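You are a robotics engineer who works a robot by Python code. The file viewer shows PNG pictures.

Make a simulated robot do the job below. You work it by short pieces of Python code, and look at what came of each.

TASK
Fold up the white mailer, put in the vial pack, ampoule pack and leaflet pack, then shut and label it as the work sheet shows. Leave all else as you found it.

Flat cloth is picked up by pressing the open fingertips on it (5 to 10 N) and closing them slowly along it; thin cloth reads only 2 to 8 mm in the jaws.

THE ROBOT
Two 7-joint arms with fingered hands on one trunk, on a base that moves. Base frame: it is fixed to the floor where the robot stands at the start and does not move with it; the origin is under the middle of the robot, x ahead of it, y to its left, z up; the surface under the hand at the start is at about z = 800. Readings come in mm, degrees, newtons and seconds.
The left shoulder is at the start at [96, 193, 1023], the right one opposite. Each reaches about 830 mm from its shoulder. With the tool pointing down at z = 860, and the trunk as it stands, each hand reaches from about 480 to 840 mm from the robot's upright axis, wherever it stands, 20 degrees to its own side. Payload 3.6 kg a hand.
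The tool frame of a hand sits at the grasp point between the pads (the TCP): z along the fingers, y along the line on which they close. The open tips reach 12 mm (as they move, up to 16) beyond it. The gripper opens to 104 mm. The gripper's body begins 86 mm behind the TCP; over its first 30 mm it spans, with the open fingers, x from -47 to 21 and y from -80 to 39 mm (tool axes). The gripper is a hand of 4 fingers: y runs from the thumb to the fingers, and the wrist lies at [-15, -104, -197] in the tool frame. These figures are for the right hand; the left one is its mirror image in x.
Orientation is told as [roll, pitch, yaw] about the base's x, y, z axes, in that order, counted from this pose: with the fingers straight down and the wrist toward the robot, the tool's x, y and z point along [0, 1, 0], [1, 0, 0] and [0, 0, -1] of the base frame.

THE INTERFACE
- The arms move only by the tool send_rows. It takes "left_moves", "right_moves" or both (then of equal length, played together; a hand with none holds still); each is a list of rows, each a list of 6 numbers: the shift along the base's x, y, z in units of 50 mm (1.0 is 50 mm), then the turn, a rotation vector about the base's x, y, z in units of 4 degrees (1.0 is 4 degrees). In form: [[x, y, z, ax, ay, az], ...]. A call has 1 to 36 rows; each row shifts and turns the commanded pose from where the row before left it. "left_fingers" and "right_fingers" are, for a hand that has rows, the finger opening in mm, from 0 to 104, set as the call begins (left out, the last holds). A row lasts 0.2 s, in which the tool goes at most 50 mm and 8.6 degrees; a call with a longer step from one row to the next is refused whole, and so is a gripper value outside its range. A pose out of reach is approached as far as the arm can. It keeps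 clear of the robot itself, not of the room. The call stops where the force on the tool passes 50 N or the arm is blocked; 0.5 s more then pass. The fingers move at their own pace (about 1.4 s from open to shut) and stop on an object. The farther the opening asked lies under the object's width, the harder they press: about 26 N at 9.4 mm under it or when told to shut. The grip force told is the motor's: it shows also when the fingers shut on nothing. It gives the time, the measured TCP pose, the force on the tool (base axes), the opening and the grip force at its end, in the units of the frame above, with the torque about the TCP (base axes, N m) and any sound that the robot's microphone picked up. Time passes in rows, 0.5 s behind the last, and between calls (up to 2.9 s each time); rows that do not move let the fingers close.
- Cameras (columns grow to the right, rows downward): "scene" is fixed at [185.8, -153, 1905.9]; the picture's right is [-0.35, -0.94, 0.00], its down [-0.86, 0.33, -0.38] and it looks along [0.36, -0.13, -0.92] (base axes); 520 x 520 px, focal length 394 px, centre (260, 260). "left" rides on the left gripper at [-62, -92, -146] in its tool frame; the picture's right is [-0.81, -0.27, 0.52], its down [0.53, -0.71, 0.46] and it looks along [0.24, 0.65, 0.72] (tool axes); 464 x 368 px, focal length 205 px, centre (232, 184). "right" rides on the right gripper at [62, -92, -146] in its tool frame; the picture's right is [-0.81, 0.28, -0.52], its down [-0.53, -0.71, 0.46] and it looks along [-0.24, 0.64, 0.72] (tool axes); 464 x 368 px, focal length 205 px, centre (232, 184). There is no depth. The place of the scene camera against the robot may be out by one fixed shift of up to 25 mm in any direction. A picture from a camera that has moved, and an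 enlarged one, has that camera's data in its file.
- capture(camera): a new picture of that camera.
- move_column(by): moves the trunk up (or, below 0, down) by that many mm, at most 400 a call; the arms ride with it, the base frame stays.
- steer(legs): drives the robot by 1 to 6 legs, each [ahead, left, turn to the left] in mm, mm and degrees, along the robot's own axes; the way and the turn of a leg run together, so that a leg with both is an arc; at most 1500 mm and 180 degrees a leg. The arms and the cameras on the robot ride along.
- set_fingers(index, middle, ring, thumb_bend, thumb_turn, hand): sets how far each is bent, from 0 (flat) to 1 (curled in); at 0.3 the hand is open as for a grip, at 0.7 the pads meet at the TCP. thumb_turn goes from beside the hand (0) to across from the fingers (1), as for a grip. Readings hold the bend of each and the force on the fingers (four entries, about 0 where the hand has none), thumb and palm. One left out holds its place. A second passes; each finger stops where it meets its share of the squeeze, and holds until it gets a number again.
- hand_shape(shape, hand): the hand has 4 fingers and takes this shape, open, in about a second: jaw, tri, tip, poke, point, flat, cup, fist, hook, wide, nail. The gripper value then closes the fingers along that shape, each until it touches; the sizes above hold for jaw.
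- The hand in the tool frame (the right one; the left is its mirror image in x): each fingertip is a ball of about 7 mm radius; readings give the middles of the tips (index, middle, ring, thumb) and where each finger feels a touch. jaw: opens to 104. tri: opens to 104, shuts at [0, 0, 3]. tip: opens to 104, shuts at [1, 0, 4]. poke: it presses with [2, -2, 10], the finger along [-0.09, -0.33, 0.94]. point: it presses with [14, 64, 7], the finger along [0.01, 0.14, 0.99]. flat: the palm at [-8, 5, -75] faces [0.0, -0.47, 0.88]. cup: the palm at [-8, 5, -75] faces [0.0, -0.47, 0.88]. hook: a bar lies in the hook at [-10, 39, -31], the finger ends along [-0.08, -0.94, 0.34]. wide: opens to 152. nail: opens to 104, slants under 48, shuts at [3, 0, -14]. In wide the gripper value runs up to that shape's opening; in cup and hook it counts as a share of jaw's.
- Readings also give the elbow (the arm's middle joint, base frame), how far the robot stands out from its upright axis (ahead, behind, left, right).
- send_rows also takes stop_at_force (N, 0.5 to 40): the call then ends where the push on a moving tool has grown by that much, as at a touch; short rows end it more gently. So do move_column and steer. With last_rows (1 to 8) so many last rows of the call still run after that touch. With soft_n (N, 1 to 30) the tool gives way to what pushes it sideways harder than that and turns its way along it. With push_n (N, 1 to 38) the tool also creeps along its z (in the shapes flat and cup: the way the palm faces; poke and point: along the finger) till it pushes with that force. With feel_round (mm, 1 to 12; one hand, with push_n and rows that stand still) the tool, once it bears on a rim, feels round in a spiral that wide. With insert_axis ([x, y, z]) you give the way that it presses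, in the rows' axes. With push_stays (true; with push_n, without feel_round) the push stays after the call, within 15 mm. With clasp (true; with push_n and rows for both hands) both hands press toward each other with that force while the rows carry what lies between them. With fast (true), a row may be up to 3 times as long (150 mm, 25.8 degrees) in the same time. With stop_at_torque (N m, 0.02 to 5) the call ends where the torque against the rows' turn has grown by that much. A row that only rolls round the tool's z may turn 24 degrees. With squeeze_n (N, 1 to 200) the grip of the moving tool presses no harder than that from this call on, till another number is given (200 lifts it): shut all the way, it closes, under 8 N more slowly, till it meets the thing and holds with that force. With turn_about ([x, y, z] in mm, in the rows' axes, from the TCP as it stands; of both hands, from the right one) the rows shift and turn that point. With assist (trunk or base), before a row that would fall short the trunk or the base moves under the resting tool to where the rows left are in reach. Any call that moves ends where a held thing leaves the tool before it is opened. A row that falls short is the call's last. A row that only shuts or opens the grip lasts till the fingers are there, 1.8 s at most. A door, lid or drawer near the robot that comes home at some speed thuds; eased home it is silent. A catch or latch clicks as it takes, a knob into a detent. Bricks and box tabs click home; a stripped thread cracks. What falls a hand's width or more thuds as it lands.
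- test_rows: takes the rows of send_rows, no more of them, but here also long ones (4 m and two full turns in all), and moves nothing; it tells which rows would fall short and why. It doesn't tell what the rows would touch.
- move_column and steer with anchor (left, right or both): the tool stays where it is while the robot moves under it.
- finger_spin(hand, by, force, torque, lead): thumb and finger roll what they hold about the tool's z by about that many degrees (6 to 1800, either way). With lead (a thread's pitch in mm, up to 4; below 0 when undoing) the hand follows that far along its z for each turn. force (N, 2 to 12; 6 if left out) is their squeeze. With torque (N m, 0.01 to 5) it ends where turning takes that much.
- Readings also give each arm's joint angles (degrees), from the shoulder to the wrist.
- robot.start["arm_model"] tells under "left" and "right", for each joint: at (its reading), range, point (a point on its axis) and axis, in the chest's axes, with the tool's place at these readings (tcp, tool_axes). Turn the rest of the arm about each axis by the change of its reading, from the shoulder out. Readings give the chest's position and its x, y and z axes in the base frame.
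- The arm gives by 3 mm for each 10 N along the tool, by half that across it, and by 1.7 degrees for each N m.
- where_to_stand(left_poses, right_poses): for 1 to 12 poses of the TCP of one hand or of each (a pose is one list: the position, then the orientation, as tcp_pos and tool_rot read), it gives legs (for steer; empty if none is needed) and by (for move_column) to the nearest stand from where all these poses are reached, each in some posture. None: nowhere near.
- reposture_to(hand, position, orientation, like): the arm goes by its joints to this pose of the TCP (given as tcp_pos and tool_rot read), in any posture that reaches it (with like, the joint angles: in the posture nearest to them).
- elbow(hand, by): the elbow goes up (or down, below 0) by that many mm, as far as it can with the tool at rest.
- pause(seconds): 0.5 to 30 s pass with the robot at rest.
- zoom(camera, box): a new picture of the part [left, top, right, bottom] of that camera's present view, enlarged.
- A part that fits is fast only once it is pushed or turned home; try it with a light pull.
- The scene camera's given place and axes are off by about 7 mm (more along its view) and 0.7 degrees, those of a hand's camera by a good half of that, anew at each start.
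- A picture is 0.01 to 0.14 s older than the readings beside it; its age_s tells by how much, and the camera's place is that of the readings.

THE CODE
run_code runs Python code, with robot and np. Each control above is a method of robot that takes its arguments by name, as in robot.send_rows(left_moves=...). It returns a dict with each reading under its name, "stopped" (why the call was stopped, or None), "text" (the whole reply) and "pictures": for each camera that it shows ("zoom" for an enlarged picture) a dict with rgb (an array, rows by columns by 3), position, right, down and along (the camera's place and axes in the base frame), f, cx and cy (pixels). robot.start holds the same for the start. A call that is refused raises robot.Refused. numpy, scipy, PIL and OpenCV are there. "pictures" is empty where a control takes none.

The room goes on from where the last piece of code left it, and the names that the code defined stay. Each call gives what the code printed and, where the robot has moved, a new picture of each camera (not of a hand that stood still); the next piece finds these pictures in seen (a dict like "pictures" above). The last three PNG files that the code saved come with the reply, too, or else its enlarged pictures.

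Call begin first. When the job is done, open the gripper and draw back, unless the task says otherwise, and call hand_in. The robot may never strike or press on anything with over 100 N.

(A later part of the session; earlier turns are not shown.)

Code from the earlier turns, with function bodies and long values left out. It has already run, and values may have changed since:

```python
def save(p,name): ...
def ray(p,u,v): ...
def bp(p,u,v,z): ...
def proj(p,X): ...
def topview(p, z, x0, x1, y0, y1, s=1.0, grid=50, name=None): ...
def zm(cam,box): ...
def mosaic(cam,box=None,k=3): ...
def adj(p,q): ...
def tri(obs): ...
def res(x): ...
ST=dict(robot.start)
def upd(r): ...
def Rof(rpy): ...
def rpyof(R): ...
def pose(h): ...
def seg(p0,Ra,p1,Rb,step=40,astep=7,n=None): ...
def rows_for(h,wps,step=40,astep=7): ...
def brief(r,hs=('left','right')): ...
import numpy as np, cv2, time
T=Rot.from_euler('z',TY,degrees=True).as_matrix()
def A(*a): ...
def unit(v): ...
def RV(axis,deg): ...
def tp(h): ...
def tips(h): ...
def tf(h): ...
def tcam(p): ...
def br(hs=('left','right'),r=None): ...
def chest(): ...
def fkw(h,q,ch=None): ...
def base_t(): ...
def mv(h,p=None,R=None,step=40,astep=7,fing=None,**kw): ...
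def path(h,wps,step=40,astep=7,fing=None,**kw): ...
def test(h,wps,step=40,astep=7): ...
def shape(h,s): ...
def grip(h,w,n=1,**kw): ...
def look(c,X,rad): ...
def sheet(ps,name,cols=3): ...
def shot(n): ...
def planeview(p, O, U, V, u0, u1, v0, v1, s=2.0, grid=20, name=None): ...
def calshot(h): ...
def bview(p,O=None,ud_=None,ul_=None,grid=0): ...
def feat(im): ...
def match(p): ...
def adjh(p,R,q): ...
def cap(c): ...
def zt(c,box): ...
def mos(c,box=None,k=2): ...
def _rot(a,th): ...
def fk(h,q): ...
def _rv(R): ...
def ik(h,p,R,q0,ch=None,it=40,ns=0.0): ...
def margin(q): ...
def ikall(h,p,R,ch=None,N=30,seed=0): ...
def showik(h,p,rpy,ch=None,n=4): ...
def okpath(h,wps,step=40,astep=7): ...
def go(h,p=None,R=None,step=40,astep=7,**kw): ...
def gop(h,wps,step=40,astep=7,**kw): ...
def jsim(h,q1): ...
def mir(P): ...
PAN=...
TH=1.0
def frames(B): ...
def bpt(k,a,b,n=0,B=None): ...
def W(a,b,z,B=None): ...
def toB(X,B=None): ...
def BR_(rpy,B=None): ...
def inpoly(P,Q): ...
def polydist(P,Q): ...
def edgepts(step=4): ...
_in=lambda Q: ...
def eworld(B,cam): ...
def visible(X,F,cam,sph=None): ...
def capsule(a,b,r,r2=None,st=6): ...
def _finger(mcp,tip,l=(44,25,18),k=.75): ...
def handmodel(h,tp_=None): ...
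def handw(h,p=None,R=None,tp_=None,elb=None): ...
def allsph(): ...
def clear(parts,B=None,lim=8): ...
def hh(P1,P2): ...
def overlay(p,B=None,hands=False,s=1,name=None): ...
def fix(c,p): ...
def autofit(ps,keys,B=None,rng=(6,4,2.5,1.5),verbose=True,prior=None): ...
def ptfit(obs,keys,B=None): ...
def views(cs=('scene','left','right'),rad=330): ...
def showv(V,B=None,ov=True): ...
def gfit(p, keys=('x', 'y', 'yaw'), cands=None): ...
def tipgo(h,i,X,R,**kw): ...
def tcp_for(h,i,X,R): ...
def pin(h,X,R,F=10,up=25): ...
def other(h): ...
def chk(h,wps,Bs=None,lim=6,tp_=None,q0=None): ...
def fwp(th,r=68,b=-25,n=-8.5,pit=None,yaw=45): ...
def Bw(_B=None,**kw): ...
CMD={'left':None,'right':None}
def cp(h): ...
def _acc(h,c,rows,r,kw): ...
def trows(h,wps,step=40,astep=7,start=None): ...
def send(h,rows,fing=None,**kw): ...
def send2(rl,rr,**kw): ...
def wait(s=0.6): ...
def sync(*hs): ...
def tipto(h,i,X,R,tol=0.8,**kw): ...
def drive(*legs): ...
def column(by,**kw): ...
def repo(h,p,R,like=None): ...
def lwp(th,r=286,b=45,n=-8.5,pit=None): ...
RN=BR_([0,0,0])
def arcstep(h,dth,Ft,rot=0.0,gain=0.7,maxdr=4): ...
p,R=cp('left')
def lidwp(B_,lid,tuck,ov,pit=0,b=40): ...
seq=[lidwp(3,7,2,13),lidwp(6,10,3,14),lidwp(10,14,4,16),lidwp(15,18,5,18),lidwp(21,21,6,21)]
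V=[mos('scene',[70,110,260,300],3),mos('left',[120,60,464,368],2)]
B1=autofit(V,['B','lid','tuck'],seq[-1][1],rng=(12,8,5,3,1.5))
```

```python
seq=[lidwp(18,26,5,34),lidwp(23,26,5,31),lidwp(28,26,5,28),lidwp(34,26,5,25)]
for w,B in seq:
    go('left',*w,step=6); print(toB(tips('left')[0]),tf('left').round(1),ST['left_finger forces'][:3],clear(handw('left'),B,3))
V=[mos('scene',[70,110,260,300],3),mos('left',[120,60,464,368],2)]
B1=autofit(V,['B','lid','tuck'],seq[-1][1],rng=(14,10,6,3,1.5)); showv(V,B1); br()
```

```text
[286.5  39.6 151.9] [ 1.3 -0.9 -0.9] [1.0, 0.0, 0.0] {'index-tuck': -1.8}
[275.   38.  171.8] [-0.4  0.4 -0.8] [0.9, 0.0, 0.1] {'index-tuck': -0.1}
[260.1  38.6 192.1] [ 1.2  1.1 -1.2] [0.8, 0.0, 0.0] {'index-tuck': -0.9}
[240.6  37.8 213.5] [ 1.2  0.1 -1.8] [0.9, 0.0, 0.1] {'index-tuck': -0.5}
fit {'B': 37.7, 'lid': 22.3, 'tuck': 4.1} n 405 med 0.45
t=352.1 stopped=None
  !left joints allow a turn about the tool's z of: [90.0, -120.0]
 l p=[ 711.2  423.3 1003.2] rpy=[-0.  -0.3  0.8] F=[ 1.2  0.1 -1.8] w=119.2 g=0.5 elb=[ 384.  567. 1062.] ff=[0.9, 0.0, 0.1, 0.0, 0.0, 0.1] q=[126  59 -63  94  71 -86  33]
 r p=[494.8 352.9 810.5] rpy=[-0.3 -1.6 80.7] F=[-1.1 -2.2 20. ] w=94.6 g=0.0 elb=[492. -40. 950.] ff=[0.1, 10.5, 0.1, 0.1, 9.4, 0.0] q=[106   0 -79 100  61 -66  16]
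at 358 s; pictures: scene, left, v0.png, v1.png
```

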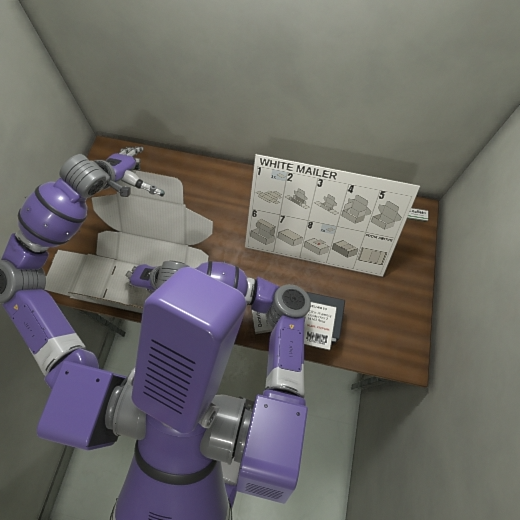

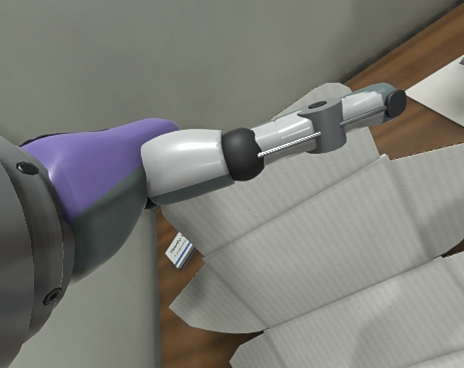

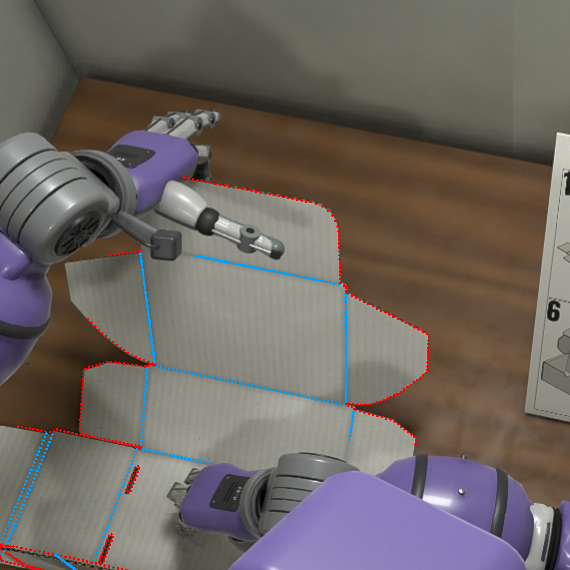

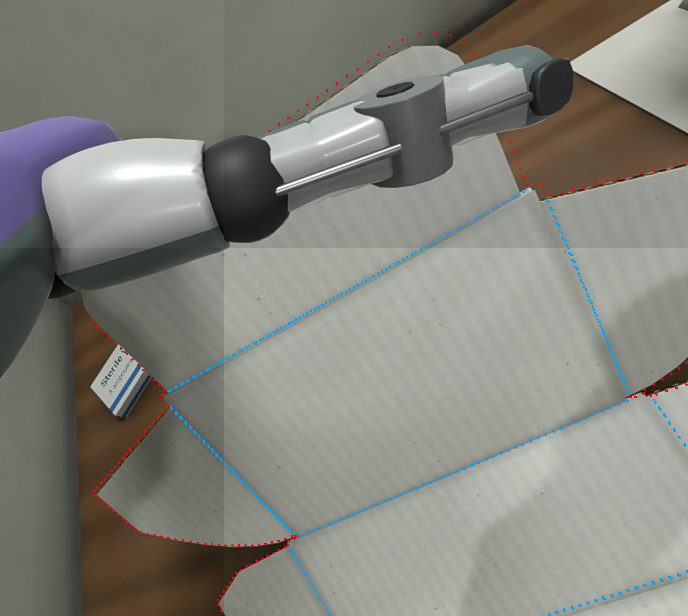

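```python
seq=[lidwp(b,l,4,25,pit=p) for b,l,p in [(45,21,-2),(53,20,-4),(61,19,-5),(69,18,-5),(76,18,-5)]]
chk('left',[s[0] for s in seq],[s[1] for s in seq],lim=10); print(clear(handw('right'),seq[-1][1],15))
for w,B in seq:
    go('left',*w,step=8); print(toB(tips('left')[0]),tf('left').round(1),ST['left_finger forces'][:3],T.T@A(*ST['left_elbow']))
V=[mos('scene',[20,130,240,340],3),mos('left',[120,60,464,368],2)]
B1=autofit(V,['B','lid','tuck'],seq[-1][1],rng=(14,10,6,3,1.5)); showv(V,B1); br()
```

```text
0 err0 [128  62 -62 101  73 -89  35] elb [ 366.  578. 1071.] {'index-tuck': 0.5} (137, 'thumb', 'wrist')
1 err0 [129  67 -60 108  75 -90  38] elb [ 345.  590. 1074.] {'index-tuck': 0.5} (120, 'thumb', 'fore')
2 err0 [131  71 -58 114  78 -92  40] elb [ 324.  600. 1077.] {'index-tuck': 0.5} (106, 'thumb', 'fore')
3 err0 [133  74 -57 119  82 -94  42] elb [ 304.  608. 1079.] {'index-tuck': 0.5} (97, 'thumb', 'fore')
4 err0 [134  78 -55 124  86 -96  44] elb [ 282.  615. 1079.] {'index-tuck': 0.5} (91, 'thumb', 'wrist')
{'index-base': -1.3, 'index-table': 2.1, 'middle-base': -2.2, 'middle-table': 1.2, 'ring-base': 0.4, 'ring-table': 3.8, 'thumb-base': -2.0, 'thumb-table': 1.4}
[211.8  37.6 237.2] [ 1.  -0.6 -1. ] [0.9, 0.1, 0.1] [ 367.5  577.1 1070. ]
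[183.   36.9 255.3] [ 0.9  0.6 -0.9] [0.9, 0.1, 0.0] [ 348.3  589.6 1071.1]
[151.   39.3 267.8] [-0.  -0.1  0.3] [0.9, 0.1, 0.0] [ 327.3  597.7 1073. ]
[114.6  39.9 277.5] [0.9 0.  0.4] [0.7, 0.1, 0.0] [ 303.5  610.5 1076.3]
[ 82.1  39.8 279.9] [0.5 0.2 0.7] [0.7, 0.1, 0.1] [ 282.4  615.  1079.2]
fit {'B': 73.2, 'lid': 22.4, 'tuck': 1.6} n 447 med 0.75
t=369.6 stopped=None
  !left joints allow a turn about the tool's z of: [140.0, -50.0]
 l p=[ 554.1  423.5 1065.3] rpy=[-0.  -5.5  0.6] F=[0.5 0.2 0.7] w=119.1 g=0.4 elb=[ 282.  615. 1079.] ff=[0.7, 0.1, 0.1, 0.0, 0.0, 0.0] q=[130  78 -51 125  85 -96  44]
 r p=[494.6 353.  810.4] rpy=[-0.2 -1.7 80.8] F=[ 0.3 -0.5 21.9] w=93.9 g=0.0 elb=[493. -42. 951.] ff=[0.0, 9.8, 0.1, 0.1, 11.1, 0.1] q=[105   0 -80 100  61 -66  16]
at 375 s; pictures: scene, left, v0.png, v1.png
```

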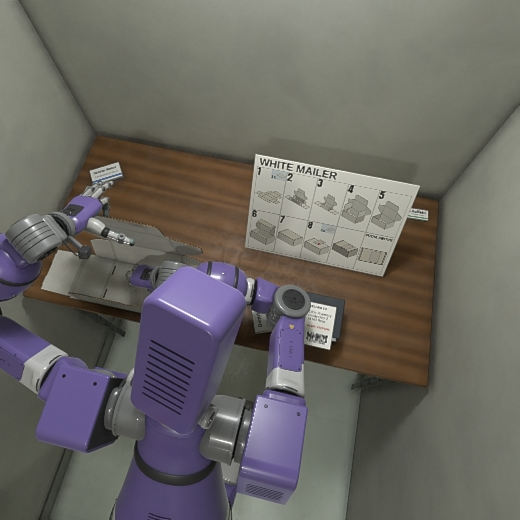

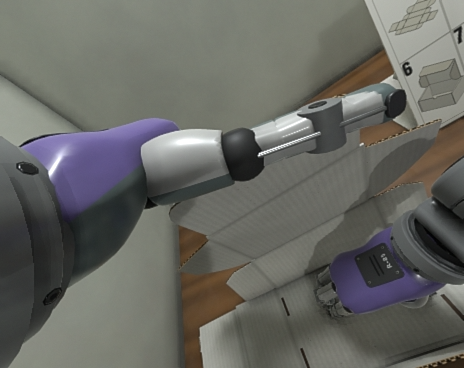

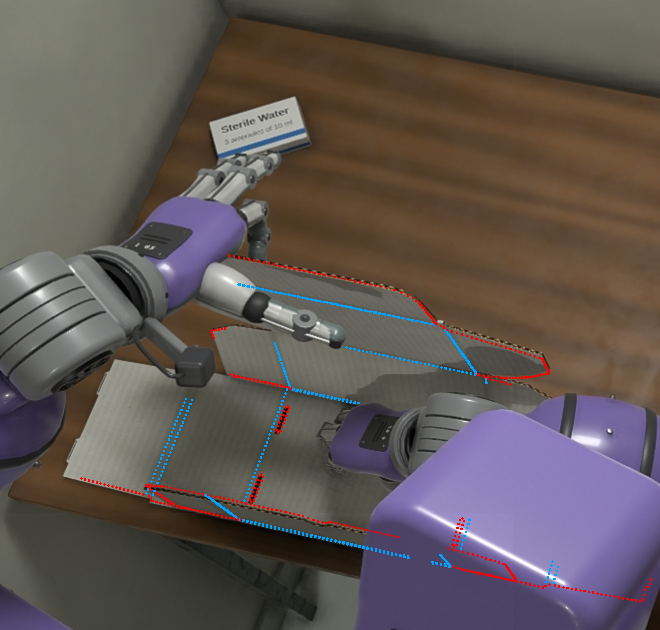

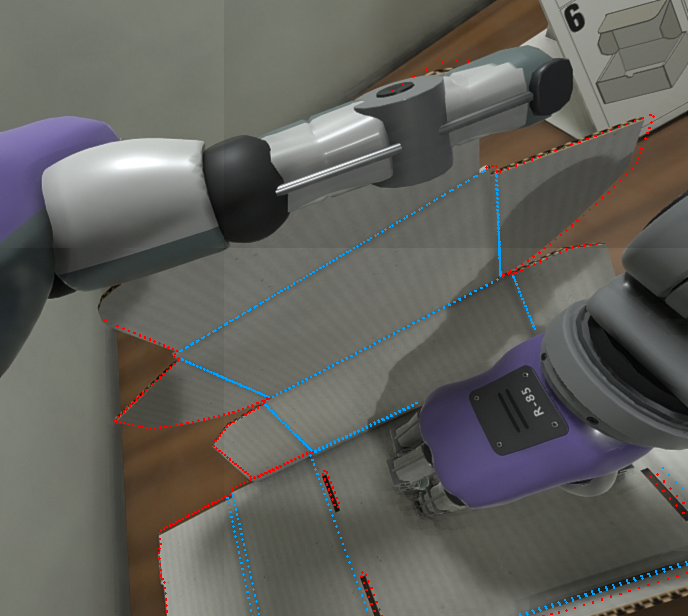

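```python
seq=[lidwp(b,l,t,ov,pit=-3) for b,l,t,ov in [(68,16,3,25),(60,13,3,25),(52,10,2,25),(44,7,2,22),(36,5,1,18),(31,5,1,14)]]
for w,B in seq:
    go('left',*w,step=10); print(toB(tips('left')[0]),ST['left_finger forces'][:1])
    if ST['left_finger forces'][0]<0.15: break
p,R=cp('left'); u=frames(B)['tuck'][0][:,0]; nrm=frames(B)['tuck'][0][:,2]
gop('left',[(p-nrm*10,R),(p-nrm*10+u*45,R),(p+u*50+[0,30,70],R)],step=15)
V=[mos('scene',[30,110,260,340],3),mos('left',None,2),mos('right',None,2)]
B1=autofit(V,['x','y','yaw','F','B','lid','tuck'],Bw(B=40,lid=5,tuck=1),rng=(14,10,6,3,1.5)); showv(V,B1); br()
```

```text
[127.6  39.1 272. ] [0.4]
[174.8  38.1 258.7] [0.3]
[219.6  38.5 236.2] [0.1]
fit {'x': 495.6, 'y': 381.0, 'yaw': 0.9, 'F': 89.9, 'B': 46.2, 'lid': 12.7, 'tuck': 1.7} n 891 med 0.28
t=386.0 stopped=None
  !left joints allow a turn about the tool's z of: [60.0, -110.0]
 l p=[ 712.4  454.1 1137.3] rpy=[ 0.1 -3.4  0.6] F=[ 0.5 -0.2  0.1] w=118.8 g=0.0 elb=[ 403.  538. 1120.] ff=[0.0, 0.1, 0.1, 0.1, 0.1, 0.0] q=[138  51 -56  77  70 -98  20]
 r p=[494.8 352.9 812.5] rpy=[-0.4 -1.6 81. ] F=[-0.5 -1.1 21. ] w=94.8 g=0.1 elb=[492. -44. 955.] ff=[0.0, 10.6, 0.0, 0.0, 10.4, 0.1] q=[104   0 -80  99  61 -65  16]
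at 399 s; pictures: scene, left, v0.png, v1.png, v2.png
```

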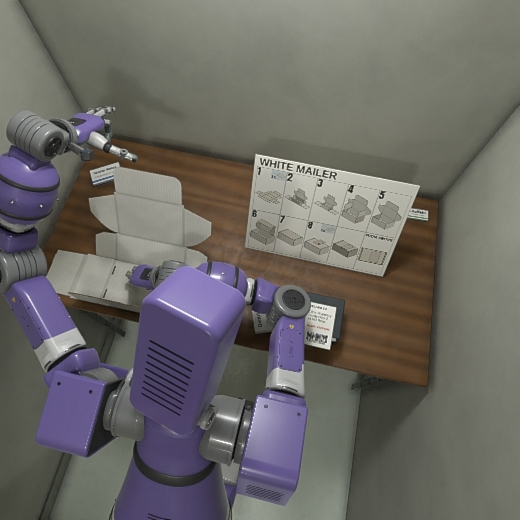

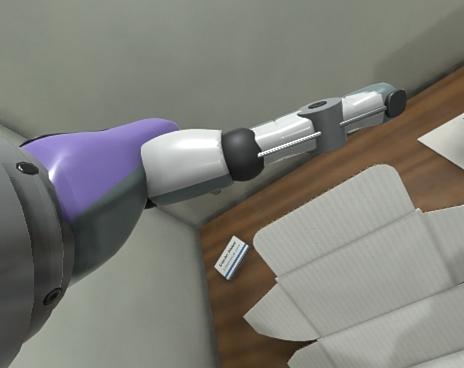

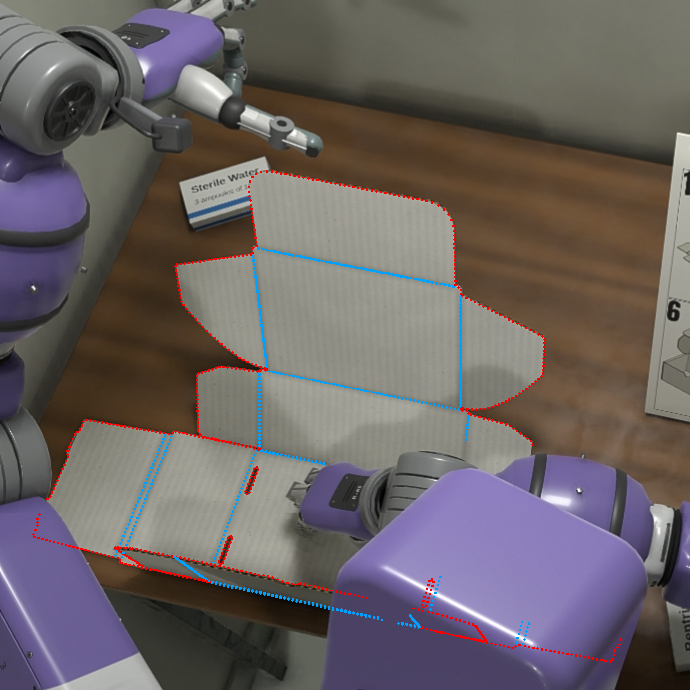

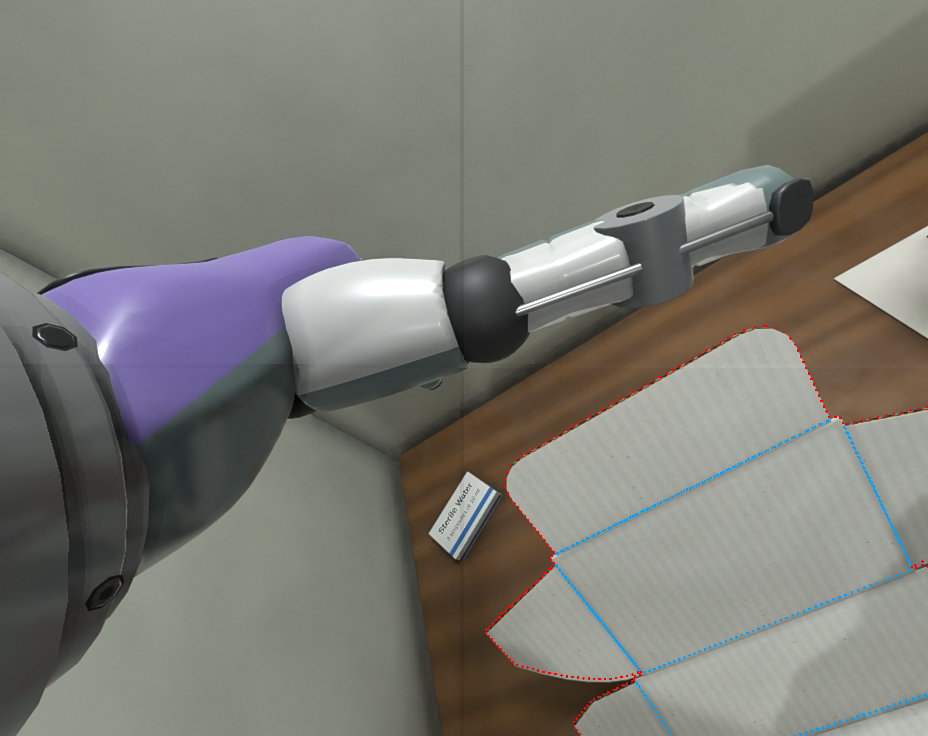

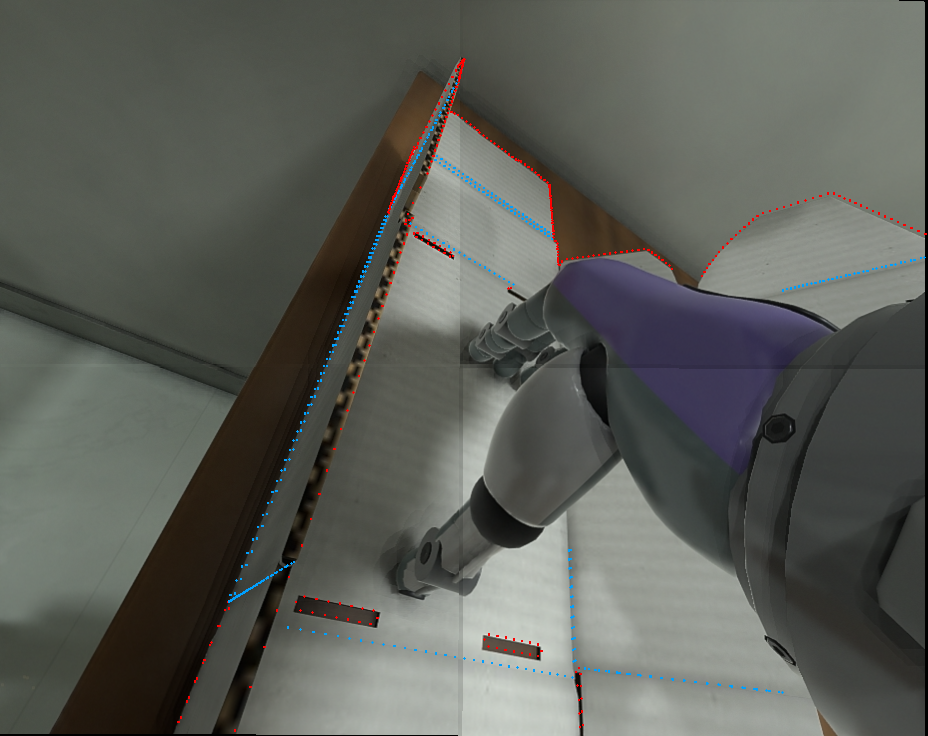

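```python
BX=Bw(B1)
TIPS={'point':[[13.5,63.2,0],[-10.2,-7.3,-54],[-24.5,-10.8,-59],[19,32.5,-27]],'jaw':[[6,58.5,3.2],[-10.8,58.8,4.1],[-28,59.5,.2],[0,-59.3,1.6]],
 'poke':[[1.7,4.9,4.4],[-8.4,-4.2,-43.3],[-24.6,-7.2,-49.7],[11.5,1.4,-38.2]],'flat':[[12,95,-23],[-11,103,-17],[-32,93,-21],[48,53,-46]]}
def tipsof(h,s):
    t=np.array(TIPS[s],float)
    if h=='left': t[:,0]*=-1
    return t
def mindist(S_,F,skip=()):
    d=1e9
    for k,(R,t) in F.items():
        if k in skip: continue
        Q=(S_[:,:3]-t)@R; m=np.abs(Q[:,2])-S_[:,3]<min(d,40)
        if m.any(): d=min(d,(np.hypot(polydist(PAN[k][3],Q[m,:2]),Q[m,2])-S_[m,3]-TH).min())
    return min(d,40)
SHEET=(A(696,122,800),A(696,-302,800),unit([128,0,270]),300)
OBST=[]
def envdist(S_):
    d=(np.hypot(np.maximum(0,S_[:,2]-800),np.maximum(0,400-S_[:,0]))-S_[:,3]).min()
    d=min(d,(725-S_[:,1]-S_[:,3]).min(),(S_[:,1]+445-S_[:,3]).min(),(1005-S_[:,0]-S_[:,3]).min())
    Q=S_[:,:3]-SHEET[0]; u=Q@SHEET[2]; n=Q@np.cross([0,1,0],SHEET[2]); v=-Q[:,1]
    d=min(d,(np.sqrt(np.maximum(0,np.maximum(-u,u-300))**2+np.maximum(0,np.maximum(-v,v-424))**2+n**2)-S_[:,3]).min()-8)
    for lo,hi in OBST: d=min(d,(np.linalg.norm(np.maximum(0,np.maximum(lo-S_[:,:3],S_[:,:3]-hi)),axis=1)-S_[:,3]).min())
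    return d
OBST=[(A(440,-20,800),A(560,72,845)),(A(790,570,800),A(900,690,830)),(A(440,-200,800),A(590,-65,880))]
def search(h,X,B,shp,rpy0,span,ti=0,N=400,ch=None,O=None,q0=None,top=5,seed=0,near=11,w0=0.03,cam=True):
    rng=np.random.default_rng(seed); t=tipsof(h,shp) if isinstance(shp,str) else np.array(shp); parts=handmodel(h,t)
    S0=np.concatenate([v for k,v in parts.items() if cam or k!='cam']); S0=S0[np.linalg.norm(S0[:,:3]-t[ti],axis=1)>near]; F=frames(B); out=[]
    q0=np.array(ST[h+'_joint angles']) if q0 is None else q0
    O=np.concatenate(list(handw(other(h)).values()))[::2] if O is None else O
    def ev(rpy,qs):
        R=BR_(rpy,B); p=X-R@t[ti]; S_=np.c_[p+S0[:,:3]@R.T,S0[:,3]]
        d=min(mindist(S_,F),envdist(S_))
        if d<-6: return (d-50,rpy,qs,None,d,0,0)
        q,n=ik(h,p,R,qs,ch,ns=6,it=25)
        if n>1: return (-100,rpy,qs,None,d,0,0)
        pts=fkw(h,q,ch)[2]; e=pts[3]; w=pts[5]; Fo=np.r_[capsule(w,w+(e-w)*.35,48,70,25),capsule(w+(e-w)*.35,e,70,58,25),capsule(e,pts[1],58,58,40)]
        d2=min(mindist(Fo,F),envdist(Fo)); Al=np.r_[S_[::2],Fo]
        d3=(np.linalg.norm(Al[:,None,:3]-O[None,:,:3],axis=2)-Al[:,None,3]-O[None,:,3]).min()
        return (min(d,12)+min(d2,15)+min(d3-25,0)+min(margin(q),15)*.7-w0*np.abs(rpy-rpy0).sum(),rpy,q,e,d,d2,d3)
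    rpy0=A(*rpy0); span=A(*span)
    for k in range(N):
        if k<N*.5: out.append(ev(rpy0+span*rng.uniform(-1,1,3),q0+A(1,0,-1.5,0,0,0,0)*rng.normal()*15))
        else:
            out.sort(key=lambda o:-o[0]); b=out[rng.integers(3)]; out.append(ev(b[1]+span*.15*rng.normal(size=3),b[2]+A(1,0,-1.5,0,0,0,0)*rng.normal()*6))
    out.sort(key=lambda o:-o[0])
    for o in out[:top]: print('  s%.0f rpy'%o[0],o[1].round(),'q',np.round(o[2]).astype(int),'elb',None if o[3] is None else o[3].round(),'hand %.0f arm %.0f other %.0f'%o[4:])
    return out[0]
t=time.time()
for B_,lid in((46,13),(70,13),(90,0),(108,-30)):
    B=Bw(B=B_,lid=lid); print(B_); search('left',bpt('B',69.5+72,92,-8.5,B),B,'point',[0,0,-90],[60,40,50],top=2)
print(time.time()-t)
```

```text
46
  s19 rpy [ 39.  -1. -91.] q [  78   88  -49   91  135  -55 -119] elb [ 231.  625. 1048.] hand -5 arm 17 other 86
  s19 rpy [ 36.  -1. -92.] q [  79   86  -47   88  133  -60 -116] elb [ 242.  624. 1038.] hand -5 arm 15 other 88
70
  s18 rpy [ 59.   6. -97.] q [ 141  101 -112  102  142  -46 -144] elb [ 171.  626. 1038.] hand -5 arm 18 other 73
  s18 rpy [ 60.   5. -93.] q [ 130  102 -103  105  144  -41 -144] elb [ 161.  625. 1048.] hand -5 arm 22 other 72
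90
  s29 rpy [-18.  15. -90.] q [ 145   60 -117   64  127 -100  -78] elb [ 371.  570. 1106.] hand 4 arm 36 other 72
  s28 rpy [-13.  11. -93.] q [ 139   63 -107   65  124 -100  -83] elb [ 360.  579. 1089.] hand 3 arm 33 other 72
108
  s30 rpy [-22.   8. -94.] q [ 145   59 -123   61  135 -102  -86] elb [ 371.  570. 1103.] hand 7 arm 32 other 64
  s30 rpy [-16.   3. -97.] q [ 142   62 -118   61  135 -102  -92] elb [ 363.  577. 1094.] hand 7 arm 31 other 64
6.521691083908081
at 399 s; pictures: none, as the robot has not moved
```

```python
for B_,lid,r0 in((46,13,-60),(58,13,-50),(70,13,-40),(90,0,-25),(110,-35,-30)):
    B=Bw(B=B_,lid=lid); print(B_); search('left',bpt('B',69.5+72,92,-8.5,B),B,'point',[r0,0,-90],[20,35,35],top=2,N=500)
```

```text
46
  s-56 rpy [-49.  26. -98.] q [159  51 -86  77  70 -98  20] elb None hand -6 arm 0 other 0
  s-56 rpy [-47.  21. -95.] q [157  51 -84  77  70 -98  20] elb None hand -6 arm 0 other 0
58
  s7 rpy [-31.   2. -73.] q [ 127   48 -114   26  146 -111  -81] elb [ 427.  527. 1053.] hand -6 arm 11 other 98
  s6 rpy [-32.   3. -72.] q [ 126   48 -110   26  142 -111  -78] elb [ 426.  527. 1050.] hand -5 arm 10 other 98
70
  s21 rpy [ -15.   15. -100.] q [ 141   52 -116   54  126 -101  -92] elb [ 404.  544. 1104.] hand -2 arm 23 other 83
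  s21 rpy [ -13.   14. -101.] q [ 142   52 -117   55  127 -100  -94] elb [ 403.  545. 1105.] hand -3 arm 25 other 83
90
  s29 rpy [-20.  24. -91.] q [ 147   58 -118   68  120 -100  -72] elb [ 377.  563. 1116.] hand 4 arm 15 other 71
  s29 rpy [-20.  20. -93.] q [ 148   56 -122   65  126 -100  -78] elb [ 381.  560. 1118.] hand 4 arm 22 other 71
110
  s30 rpy [-20.  18. -99.] q [ 149   59 -122   70  125 -100  -81] elb [ 367.  570. 1116.] hand 6 arm 28 other 60
  s30 rpy [ -19.   19. -100.] q [ 150   60 -123   72  124  -99  -82] elb [ 364.  571. 1118.] hand 6 arm 27 other 59
at 399 s; pictures: none, as the robot has not moved
```

```python
def unpin(h,up=70):
    p,R=tp(h); CMD[h]=None; go(h,p+[0,0,up],R,step=20); sync(h)
unpin('right',60)
gop('right',[(W(-5,-120,130),BR_([0,-3,70])),(W(30,-250,150),BR_([0,-3,50]))]); br('right')
drive([-135,0,0]); sync('left','right')
print(clear(handw('right',W(2,-248,11),BR_([0,-1,25])),Bw(B=110,lid=20),lim=25), envdist(np.concatenate(list(handw('right',W(2,-248,31),BR_([0,-1,25])).values()))))
showik('right',W(2,-248,11),BR_([0,-1,25]),n=2)
go('right',W(2,-248,110),BR_([0,-1,25])); sync('right')
pin('right',W(2,-248,0),BR_([0,-1,25]),F=18)
def lidwp(B_,lid,tuck,ov,pit=0,b=40,yaw=0):
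    B=Bw(B=B_,lid=lid,tuck=tuck); return tcp_for('left',0,bpt('tuck',373-ov,b,-8.5,B),BR_([0,pit,yaw])),B
seq=[lidwp(46,13,2,22,-12),lidwp(56,17,3,24,-10),lidwp(68,21,4,25,-7),lidwp(80,22,4,25,-4,yaw=-8),lidwp(92,22,4,25,-2,yaw=-16),lidwp(102,22,4,25,0,yaw=-24),lidwp(110,22,4,25,2,yaw=-30)]
chk('left',[s[0] for s in seq],[s[1] for s in seq],lim=10)
```

```text
t=405.6 stopped=None
  !right joints allow a turn about the tool's z of: [140.0, -210.0]
 r p=[528.7 133.5 953.1] rpy=[-0.2 -3.3 51.1] F=[ 0.2 -0.7 -0.2] w=103.9 g=0.1 elb=[ 464. -227. 1016.] ff=[0.1, 0.1, 0.1, 0.0, 0.1, 0.0] q=[114  34 -58 131  72 -85  40]
base (array([-33.3, 121.7]), -0.10000000000000142) None
{'index-R': 14.3, 'index-Rs': 8.5, 'index-Ri': 1.0, 'index-table': 4.4, 'middle-Rs': 22.8, 'middle-Ri': -0.7, 'middle-table': 2.7, 'ring-Ri': 2.8, 'ring-table': 5.9, 'thumb-Ri': -0.2, 'thumb-table': 3.2} 22.716445887414807
right [502. 133. 813.] [ 0. -1. 26.] 
   m=31 [ 98  27 -67 112  42 -82  48] elb [ 320. -192.  934.]
   m=31 [120  31 -93 112  50 -67  63] elb [ 339. -207. 1028.]
t=416.2 stopped=None
  !right joints allow a turn about the tool's z of: [140.0, -190.0]
 r p=[505.2 135.4 812. ] rpy=[-0.2 -2.1 25.5] F=[-3.3 -2.6 17.4] w=98.4 g=0.0 elb=[ 325. -195.  951.] ff=[0.0, 11.5, 0.1, 0.0, 6.6, 0.0] q=[102  28 -72 112  42 -78  52]
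[[  56.3 -215.9    8.7]
 [  63.5 -232.     7.1]
 [  70.8 -246.1   10.4]
 [ -48.2 -270.6    6.6]]
0 err0 [124  42 -60  65  59 -69  20] elb [ 309.  502. 1063.] {'index-tuck': 0.5} (260, 'thumb', 'palm')
1 err0 [125  49 -59  79  62 -79  26] elb [ 283.  532. 1071.] {'index-tuck': 0.5} (259, 'thumb', 'palm')
2 err0 [127  57 -57  93  67 -88  31] elb [ 250.  561. 1077.] {'index-tuck': 0.5} (243, 'thumb', 'fore')
3 err0 [127  64 -54 102  78 -90  27] elb [ 214.  585. 1076.] {'index-tuck': 0.5} (231, 'thumb', 'fore')
4 err0 [125  73 -52 110  88 -90  22] elb [ 172.  606. 1072.] {'index-tuck': 0.5} (220, 'thumb', 'cam')
5 err0 [122  81 -50 116  97 -87  14] elb [ 132.  619. 1069.] {'index-tuck': 0.5} (223, 'thumb', 'cam')
6 err0 [119  87 -50 120 103 -85   8] elb [ 100.  625. 1069.] {'index-tuck': 0.5} (230, 'thumb', 'cam')
at 416 s; pictures: scene, right, left
```

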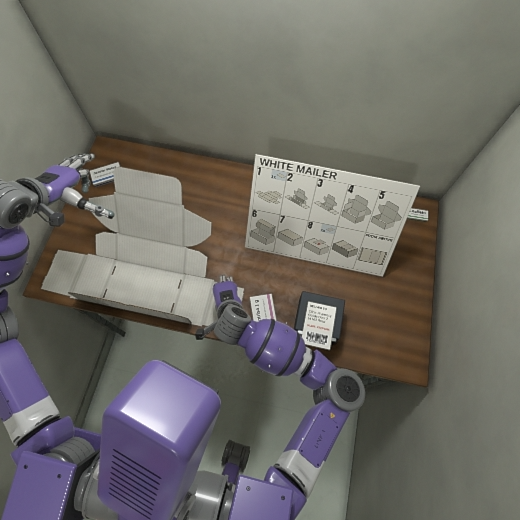

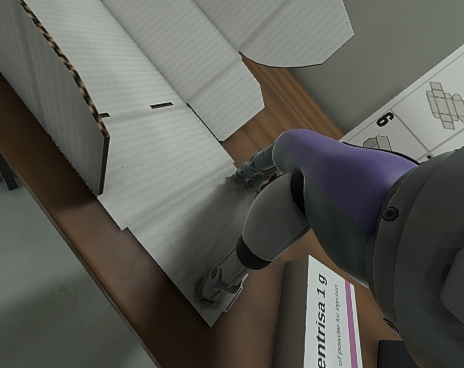

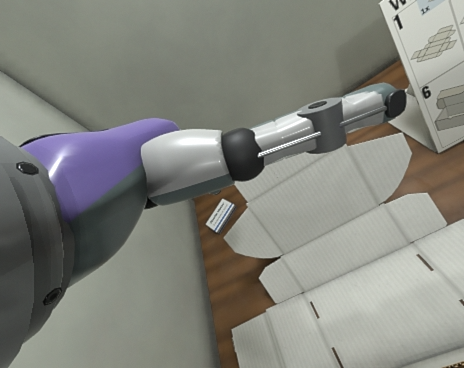

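```python
unpin('right',20); pin('right',W(-7,-248,0),BR_([0,-1,25]),F=18,up=15)
V=[mos('scene',[30,110,260,340],3),mos('right',[0,0,300,368],2)]
BX=autofit(V,['x','y','yaw','F','B','lid','tuck'],BX,rng=(5,3,1.5))
seq=[lidwp(46,13,2,22,-12,b=20),lidwp(56,17,3,24,-10,b=20),lidwp(68,21,4,25,-7,b=20),lidwp(80,22,4,25,-4,b=20,yaw=-4),lidwp(92,22,4,25,-2,b=20,yaw=-8),lidwp(102,22,4,25,0,b=20,yaw=-12),lidwp(110,22,4,25,2,b=20,yaw=-15)]
p,R=seq[0][0]; Ft=frames(BX)['tuck'][0]; u,nrm=Ft[:,0],Ft[:,2]
gop('left',[(p+u*50+nrm*30+[0,0,20],R)]); upd(robot.elbow(hand='left',by=-70)); sync('left'); br('left')
gop('left',[(p+u*50-nrm*8,R),(p-nrm*8,R)],step=12); print(clear(handw('left'),BX,10),ST['left_finger forces'])
assert okpath('left',[s[0] for s in seq])
gop('left',[s[0] for s in seq],step=9); br()
V=[cap('scene'),cap('right')]
back=[lidwp(b,l,t,ov,pit=p_,b=20,yaw=y) for b,l,t,ov,p_,y in [(100,20,3,25,0,-12),(88,18,3,25,-2,-8),(76,15,2,22,-4,-4),(66,13,2,18,-6,0)]]
gop('left',[s[0] for s in back],step=10); print(ST['left_finger forces'])
B1=autofit(V,['x','y','yaw','B','lid','tuck'],seq[-1][1],rng=(14,10,6,3))
V=[mos('scene',[30,110,260,340],3),mos('right',[0,0,300,368],2)]
B1=autofit(V,['x','y','yaw','B','lid','tuck'],Bw(B=73,lid=14),rng=(14,10,6,3,1.5)); showv(V,B1)
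```

```text
t=423.7 stopped=None
  !right joints allow a turn about the tool's z of: [130.0, -200.0]
 r p=[493.4 135.5 811.5] rpy=[-0.2 -2.2 26.1] F=[-4.9 -1.5 19.2] w=103.5 g=0.0 elb=[ 322. -200.  944.] ff=[0.0, 11.8, 0.0, 0.0, 7.2, 0.1] q=[100  29 -72 114  41 -80  52]
[[  44.2 -215.1    8.3]
 [  51.  -230.6    7.7]
 [  59.  -245.1   10. ]
 [ -60.9 -271.1    6.1]]
fit {'x': 495.7, 'y': 381.5, 'yaw': 1.0, 'F': 89.9, 'B': 45.8, 'lid': 12.7, 'tuck': 2.0} n 839 med 0.18
t=427.4 stopped=None
 l p=[ 706.5  404.7 1090.1] rpy=[  0.1 -12.2   0.8] F=[ 0.1 -0.2  0.2] w=118.8 g=0.0 elb=[ 361.  400. 1055.] ff=[0.1, 0.0, 0.0, 0.0, 0.1, 0.1] q=[120  17  -9  58  18 -92  -1]
{'index-tuck': 8.2} [0.0, 0.0, 0.0, 0.0, 0.0, 0.0]
t=441.4 stopped=None
  !left joints allow a turn about the tool's z of: [140.0, -70.0]
 l p=[ 388.3  409.3 1017.5] rpy=[  0.2   2.2 -14.1] F=[0.7 0.2 0.1] w=118.7 g=0.6 elb=[ 145.  615. 1042.] ff=[0.5, 0.1, 0.1, 0.0, 0.0, 0.0] q=[ 95  77 -20 128  90 -97  32]
 r p=[494.4 134.1 812.3] rpy=[-0.1 -2.4 26. ] F=[-1.1 -0.7 17.3] w=95.7 g=0.1 elb=[ 321. -202.  944.] ff=[0.1, 11.7, 0.1, 0.1, 8.8, 0.0] q=[100  29 -72 114  41 -79  52]
[0.0, 0.1, 0.0, 0.1, 0.1, 0.1]
fit {'x': 495.9, 'y': 382.0, 'yaw': 1.1, 'B': 110.3, 'lid': 22.1, 'tuck': 1.2} n 607 med 0.49
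fit {'x': 495.6, 'y': 381.8, 'yaw': 1.1, 'B': 78.4, 'lid': 13.7, 'tuck': -1.5} n 664 med 0.28
at 456 s; pictures: scene, right, left, v0.png, v1.png
```

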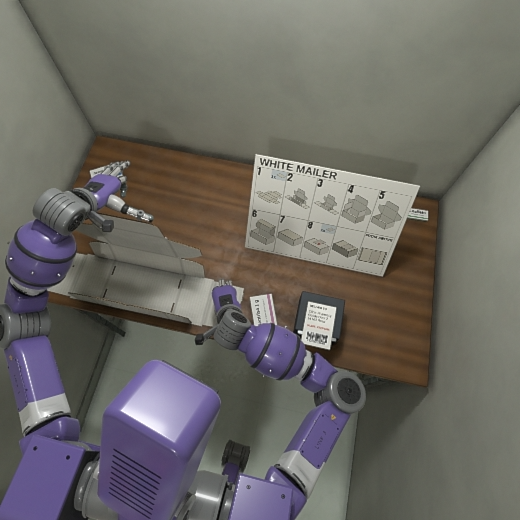

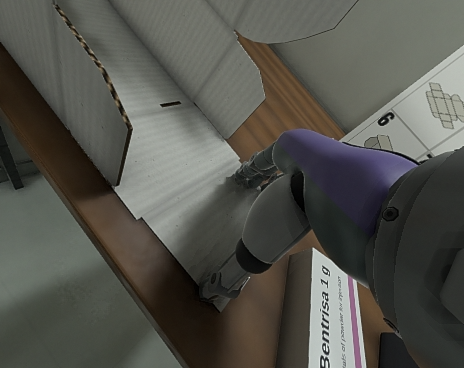

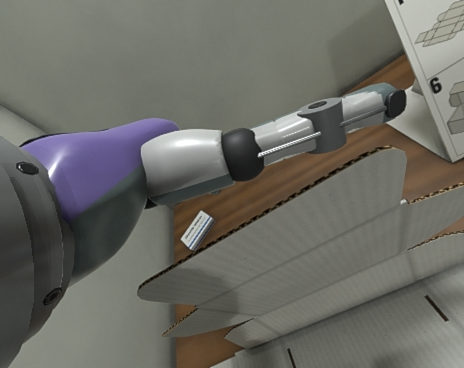

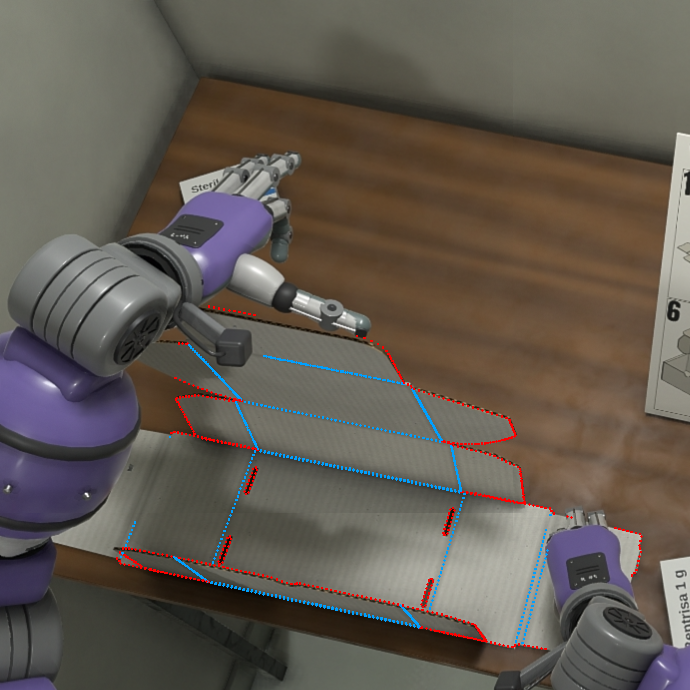

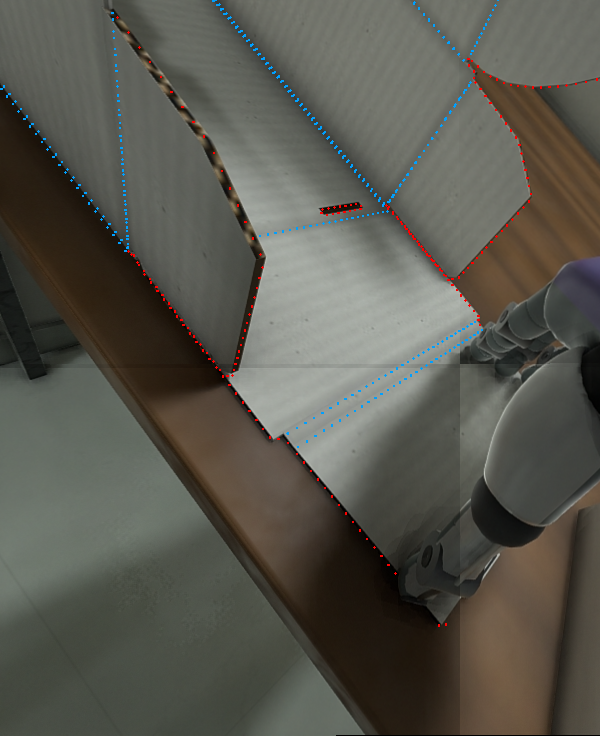

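```python
BX=Bw(B1,tuck=1)
seq=[lidwp(b,l,3,ov,p_,b=30,yaw=y) for b,l,ov,p_,y in [(78,14,25,-4,-4),(92,19,25,-2,-8),(102,21,25,1,-12),(110,22,28,5,-15),(116,22,33,9,-18),(121.5,22,38,12,-20)]]
chk('left',[s[0] for s in seq],[s[1] for s in seq],lim=8); print(clear(handw('right'),seq[-1][1],20))
assert okpath('left',[s[0] for s in seq])
gop('left',[s[0] for s in seq],step=9); br()
V=[cap('scene'),cap('right')]
back=[s[0] for s in seq[-2::-1]]+[lidwp(74,14,2,22,-4,b=30,yaw=-4)[0]]
gop('left',back,step=10); print(ST['left_finger forces'])
B1=autofit(V,['x','y','yaw','B','lid','tuck'],seq[-1][1],rng=(14,10,6,3))
V=[mos('scene',[30,110,260,340],3),mos('right',[0,0,300,368],2)]
B1=autofit(V,['x','y','yaw','F','B','lid','tuck'],Bw(B=89,lid=14),rng=(14,10,6,3,1.5)); showv(V,B1)
```

```text
0 err0 [118  53 -41  95  66 -98  27] elb [ 263.  551. 1054.] {'index-tuck': 0.5} (238, 'thumb', 'fore')
1 err0 [ 115   65  -38  112   78 -100   31] elb [ 208.  589. 1053.] {'index-tuck': 0.5} (214, 'thumb', 'cam')
2 err0 [112  74 -36 120  88 -97  31] elb [ 163.  608. 1056.] {'index-tuck': 0.5} (201, 'thumb', 'cam')
3 err0 [109  81 -36 125  94 -95  30] elb [ 132.  618. 1060.] {'index-tuck': 0.5} (196, 'thumb', 'cam')
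4 err0 [108  83 -38 127  97 -94  27] elb [ 118.  621. 1062.] {'index-tuck': 0.5} (194, 'thumb', 'cam')
5 err0 [106  86 -39 129  99 -92  25] elb [ 104.  623. 1064.] {'index-tuck': 0.5} (192, 'thumb', 'cam')
{'index-R': 13.9, 'index-Rs': 8.2, 'index-Ri': 1.2, 'index-table': 4.6, 'middle-Ri': 0.1, 'middle-table': 3.5, 'ring-Ri': 2.8, 'ring-table': 6.2, 'thumb-Ri': -2.5, 'thumb-table': 0.9}
t=466.4 stopped=None
  !left joints allow a turn about the tool's z of: [140.0, -40.0]
 l p=[354.3 421.1 979.7] rpy=[ -0.3  12.1 -19. ] F=[-0.   0.6  0.5] w=118.6 g=0.2 elb=[ 112.  623. 1055.] ff=[0.4, 0.0, 0.1, 0.1, 0.2, 0.1] q=[ 94  84 -27 129  98 -94  26]
 r p=[494.2 134.3 812.3] rpy=[-0.1 -2.4 26.1] F=[-1.6 -0.5 17.6] w=95.6 g=0.2 elb=[ 318. -196.  944.] ff=[0.0, 11.3, 0.1, 0.0, 9.7, 0.1] q=[100  29 -72 114  41 -79  52]
[0.0, 0.1, 0.0, 0.1, 0.1, 0.0]
fit {'x': 496.0, 'y': 381.9, 'yaw': 1.1, 'B': 122.6, 'lid': 21.4, 'tuck': 1.6} n 638 med 0.4
fit {'x': 495.7, 'y': 381.9, 'yaw': 1.2, 'F': 88.4, 'B': 94.4, 'lid': 13.5, 'tuck': -33.5} n 620 med 0.3
at 481 s; pictures: scene, left, v0.png, v1.png
```

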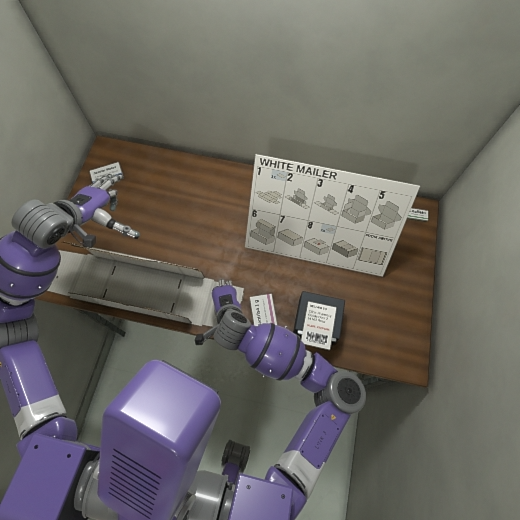

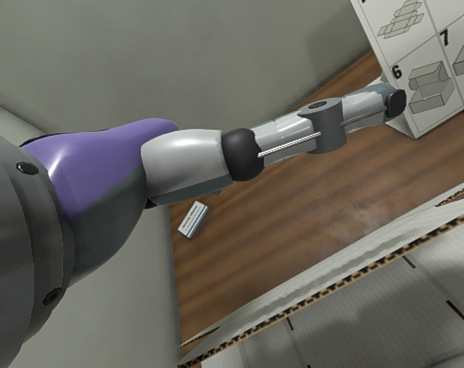

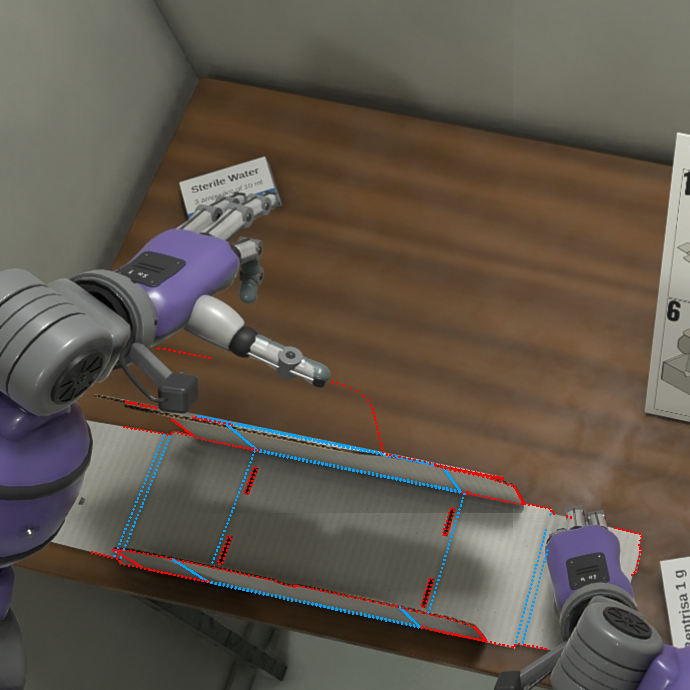

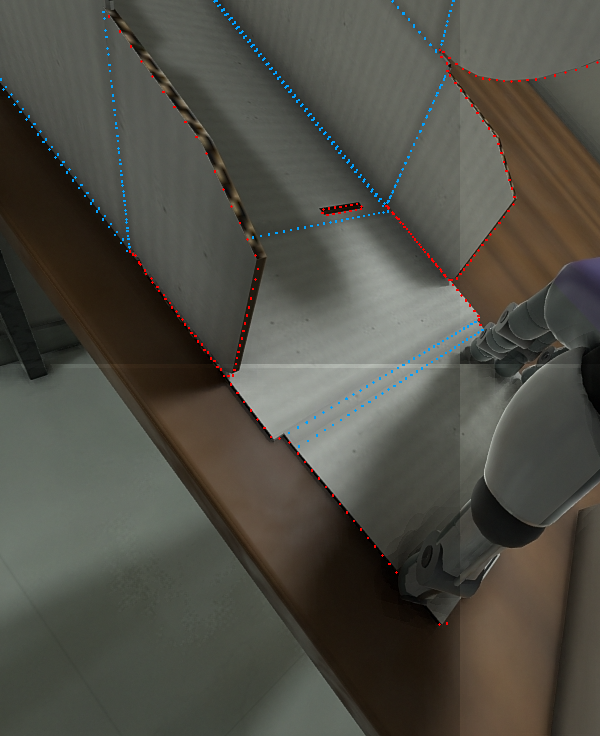

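```python
BX=Bw(B1,tuck=1,F=89.5)
p,R=cp('left'); gop('left',[(p+[0,0,80],R),(A(600,520,1170),Rof([0,-10,-15]))])
unpin('right',60); go('right',[500,-20,1010],[0,-5,10]); sync('left','right'); br()
Pv=[look('right',A(500,25,820),80)]
go('right',[470,-130,1000],[0,-5,40]); sync('right'); Pv.append(look('right',A(500,25,820),80))
go('right',[520,-150,1000],[0,-5,40]); sync('right')
Pv.append(look('scene',A(500,25,820),90))
Pa=look('scene',A(845,630,815),90); Pl=look('scene',A(925,-375,810),90); Pa2=look('left',A(845,630,815),90)
sheet(Pv,'a.png'); sheet([Pa,Pl,Pa2],'b.png')
```

```text
t=490.2 stopped=None
 l p=[ 603.7  521.8 1169.5] rpy=[  0.   -9.7 -14.9] F=[ 0.8  0.4 -0.6] w=118.8 g=0.0 elb=[ 286.  515. 1136.] ff=[0.0, 0.0, 0.1, 0.0, 0.1, 0.0] q=[139  43 -37  49  64 -97 -16]
 r p=[ 499.6  -14.8 1010. ] rpy=[ 0.  -5.1 10.3] F=[ 0.1  0.9 -0.3] w=104.3 g=0.1 elb=[ 293. -278. 1046.] ff=[0.0, 0.0, 0.0, 0.0, 0.0, 0.0] q=[118  46 -52 119  65 -98  51]
at 494 s; pictures: scene, right, left, a.png, b.png
```

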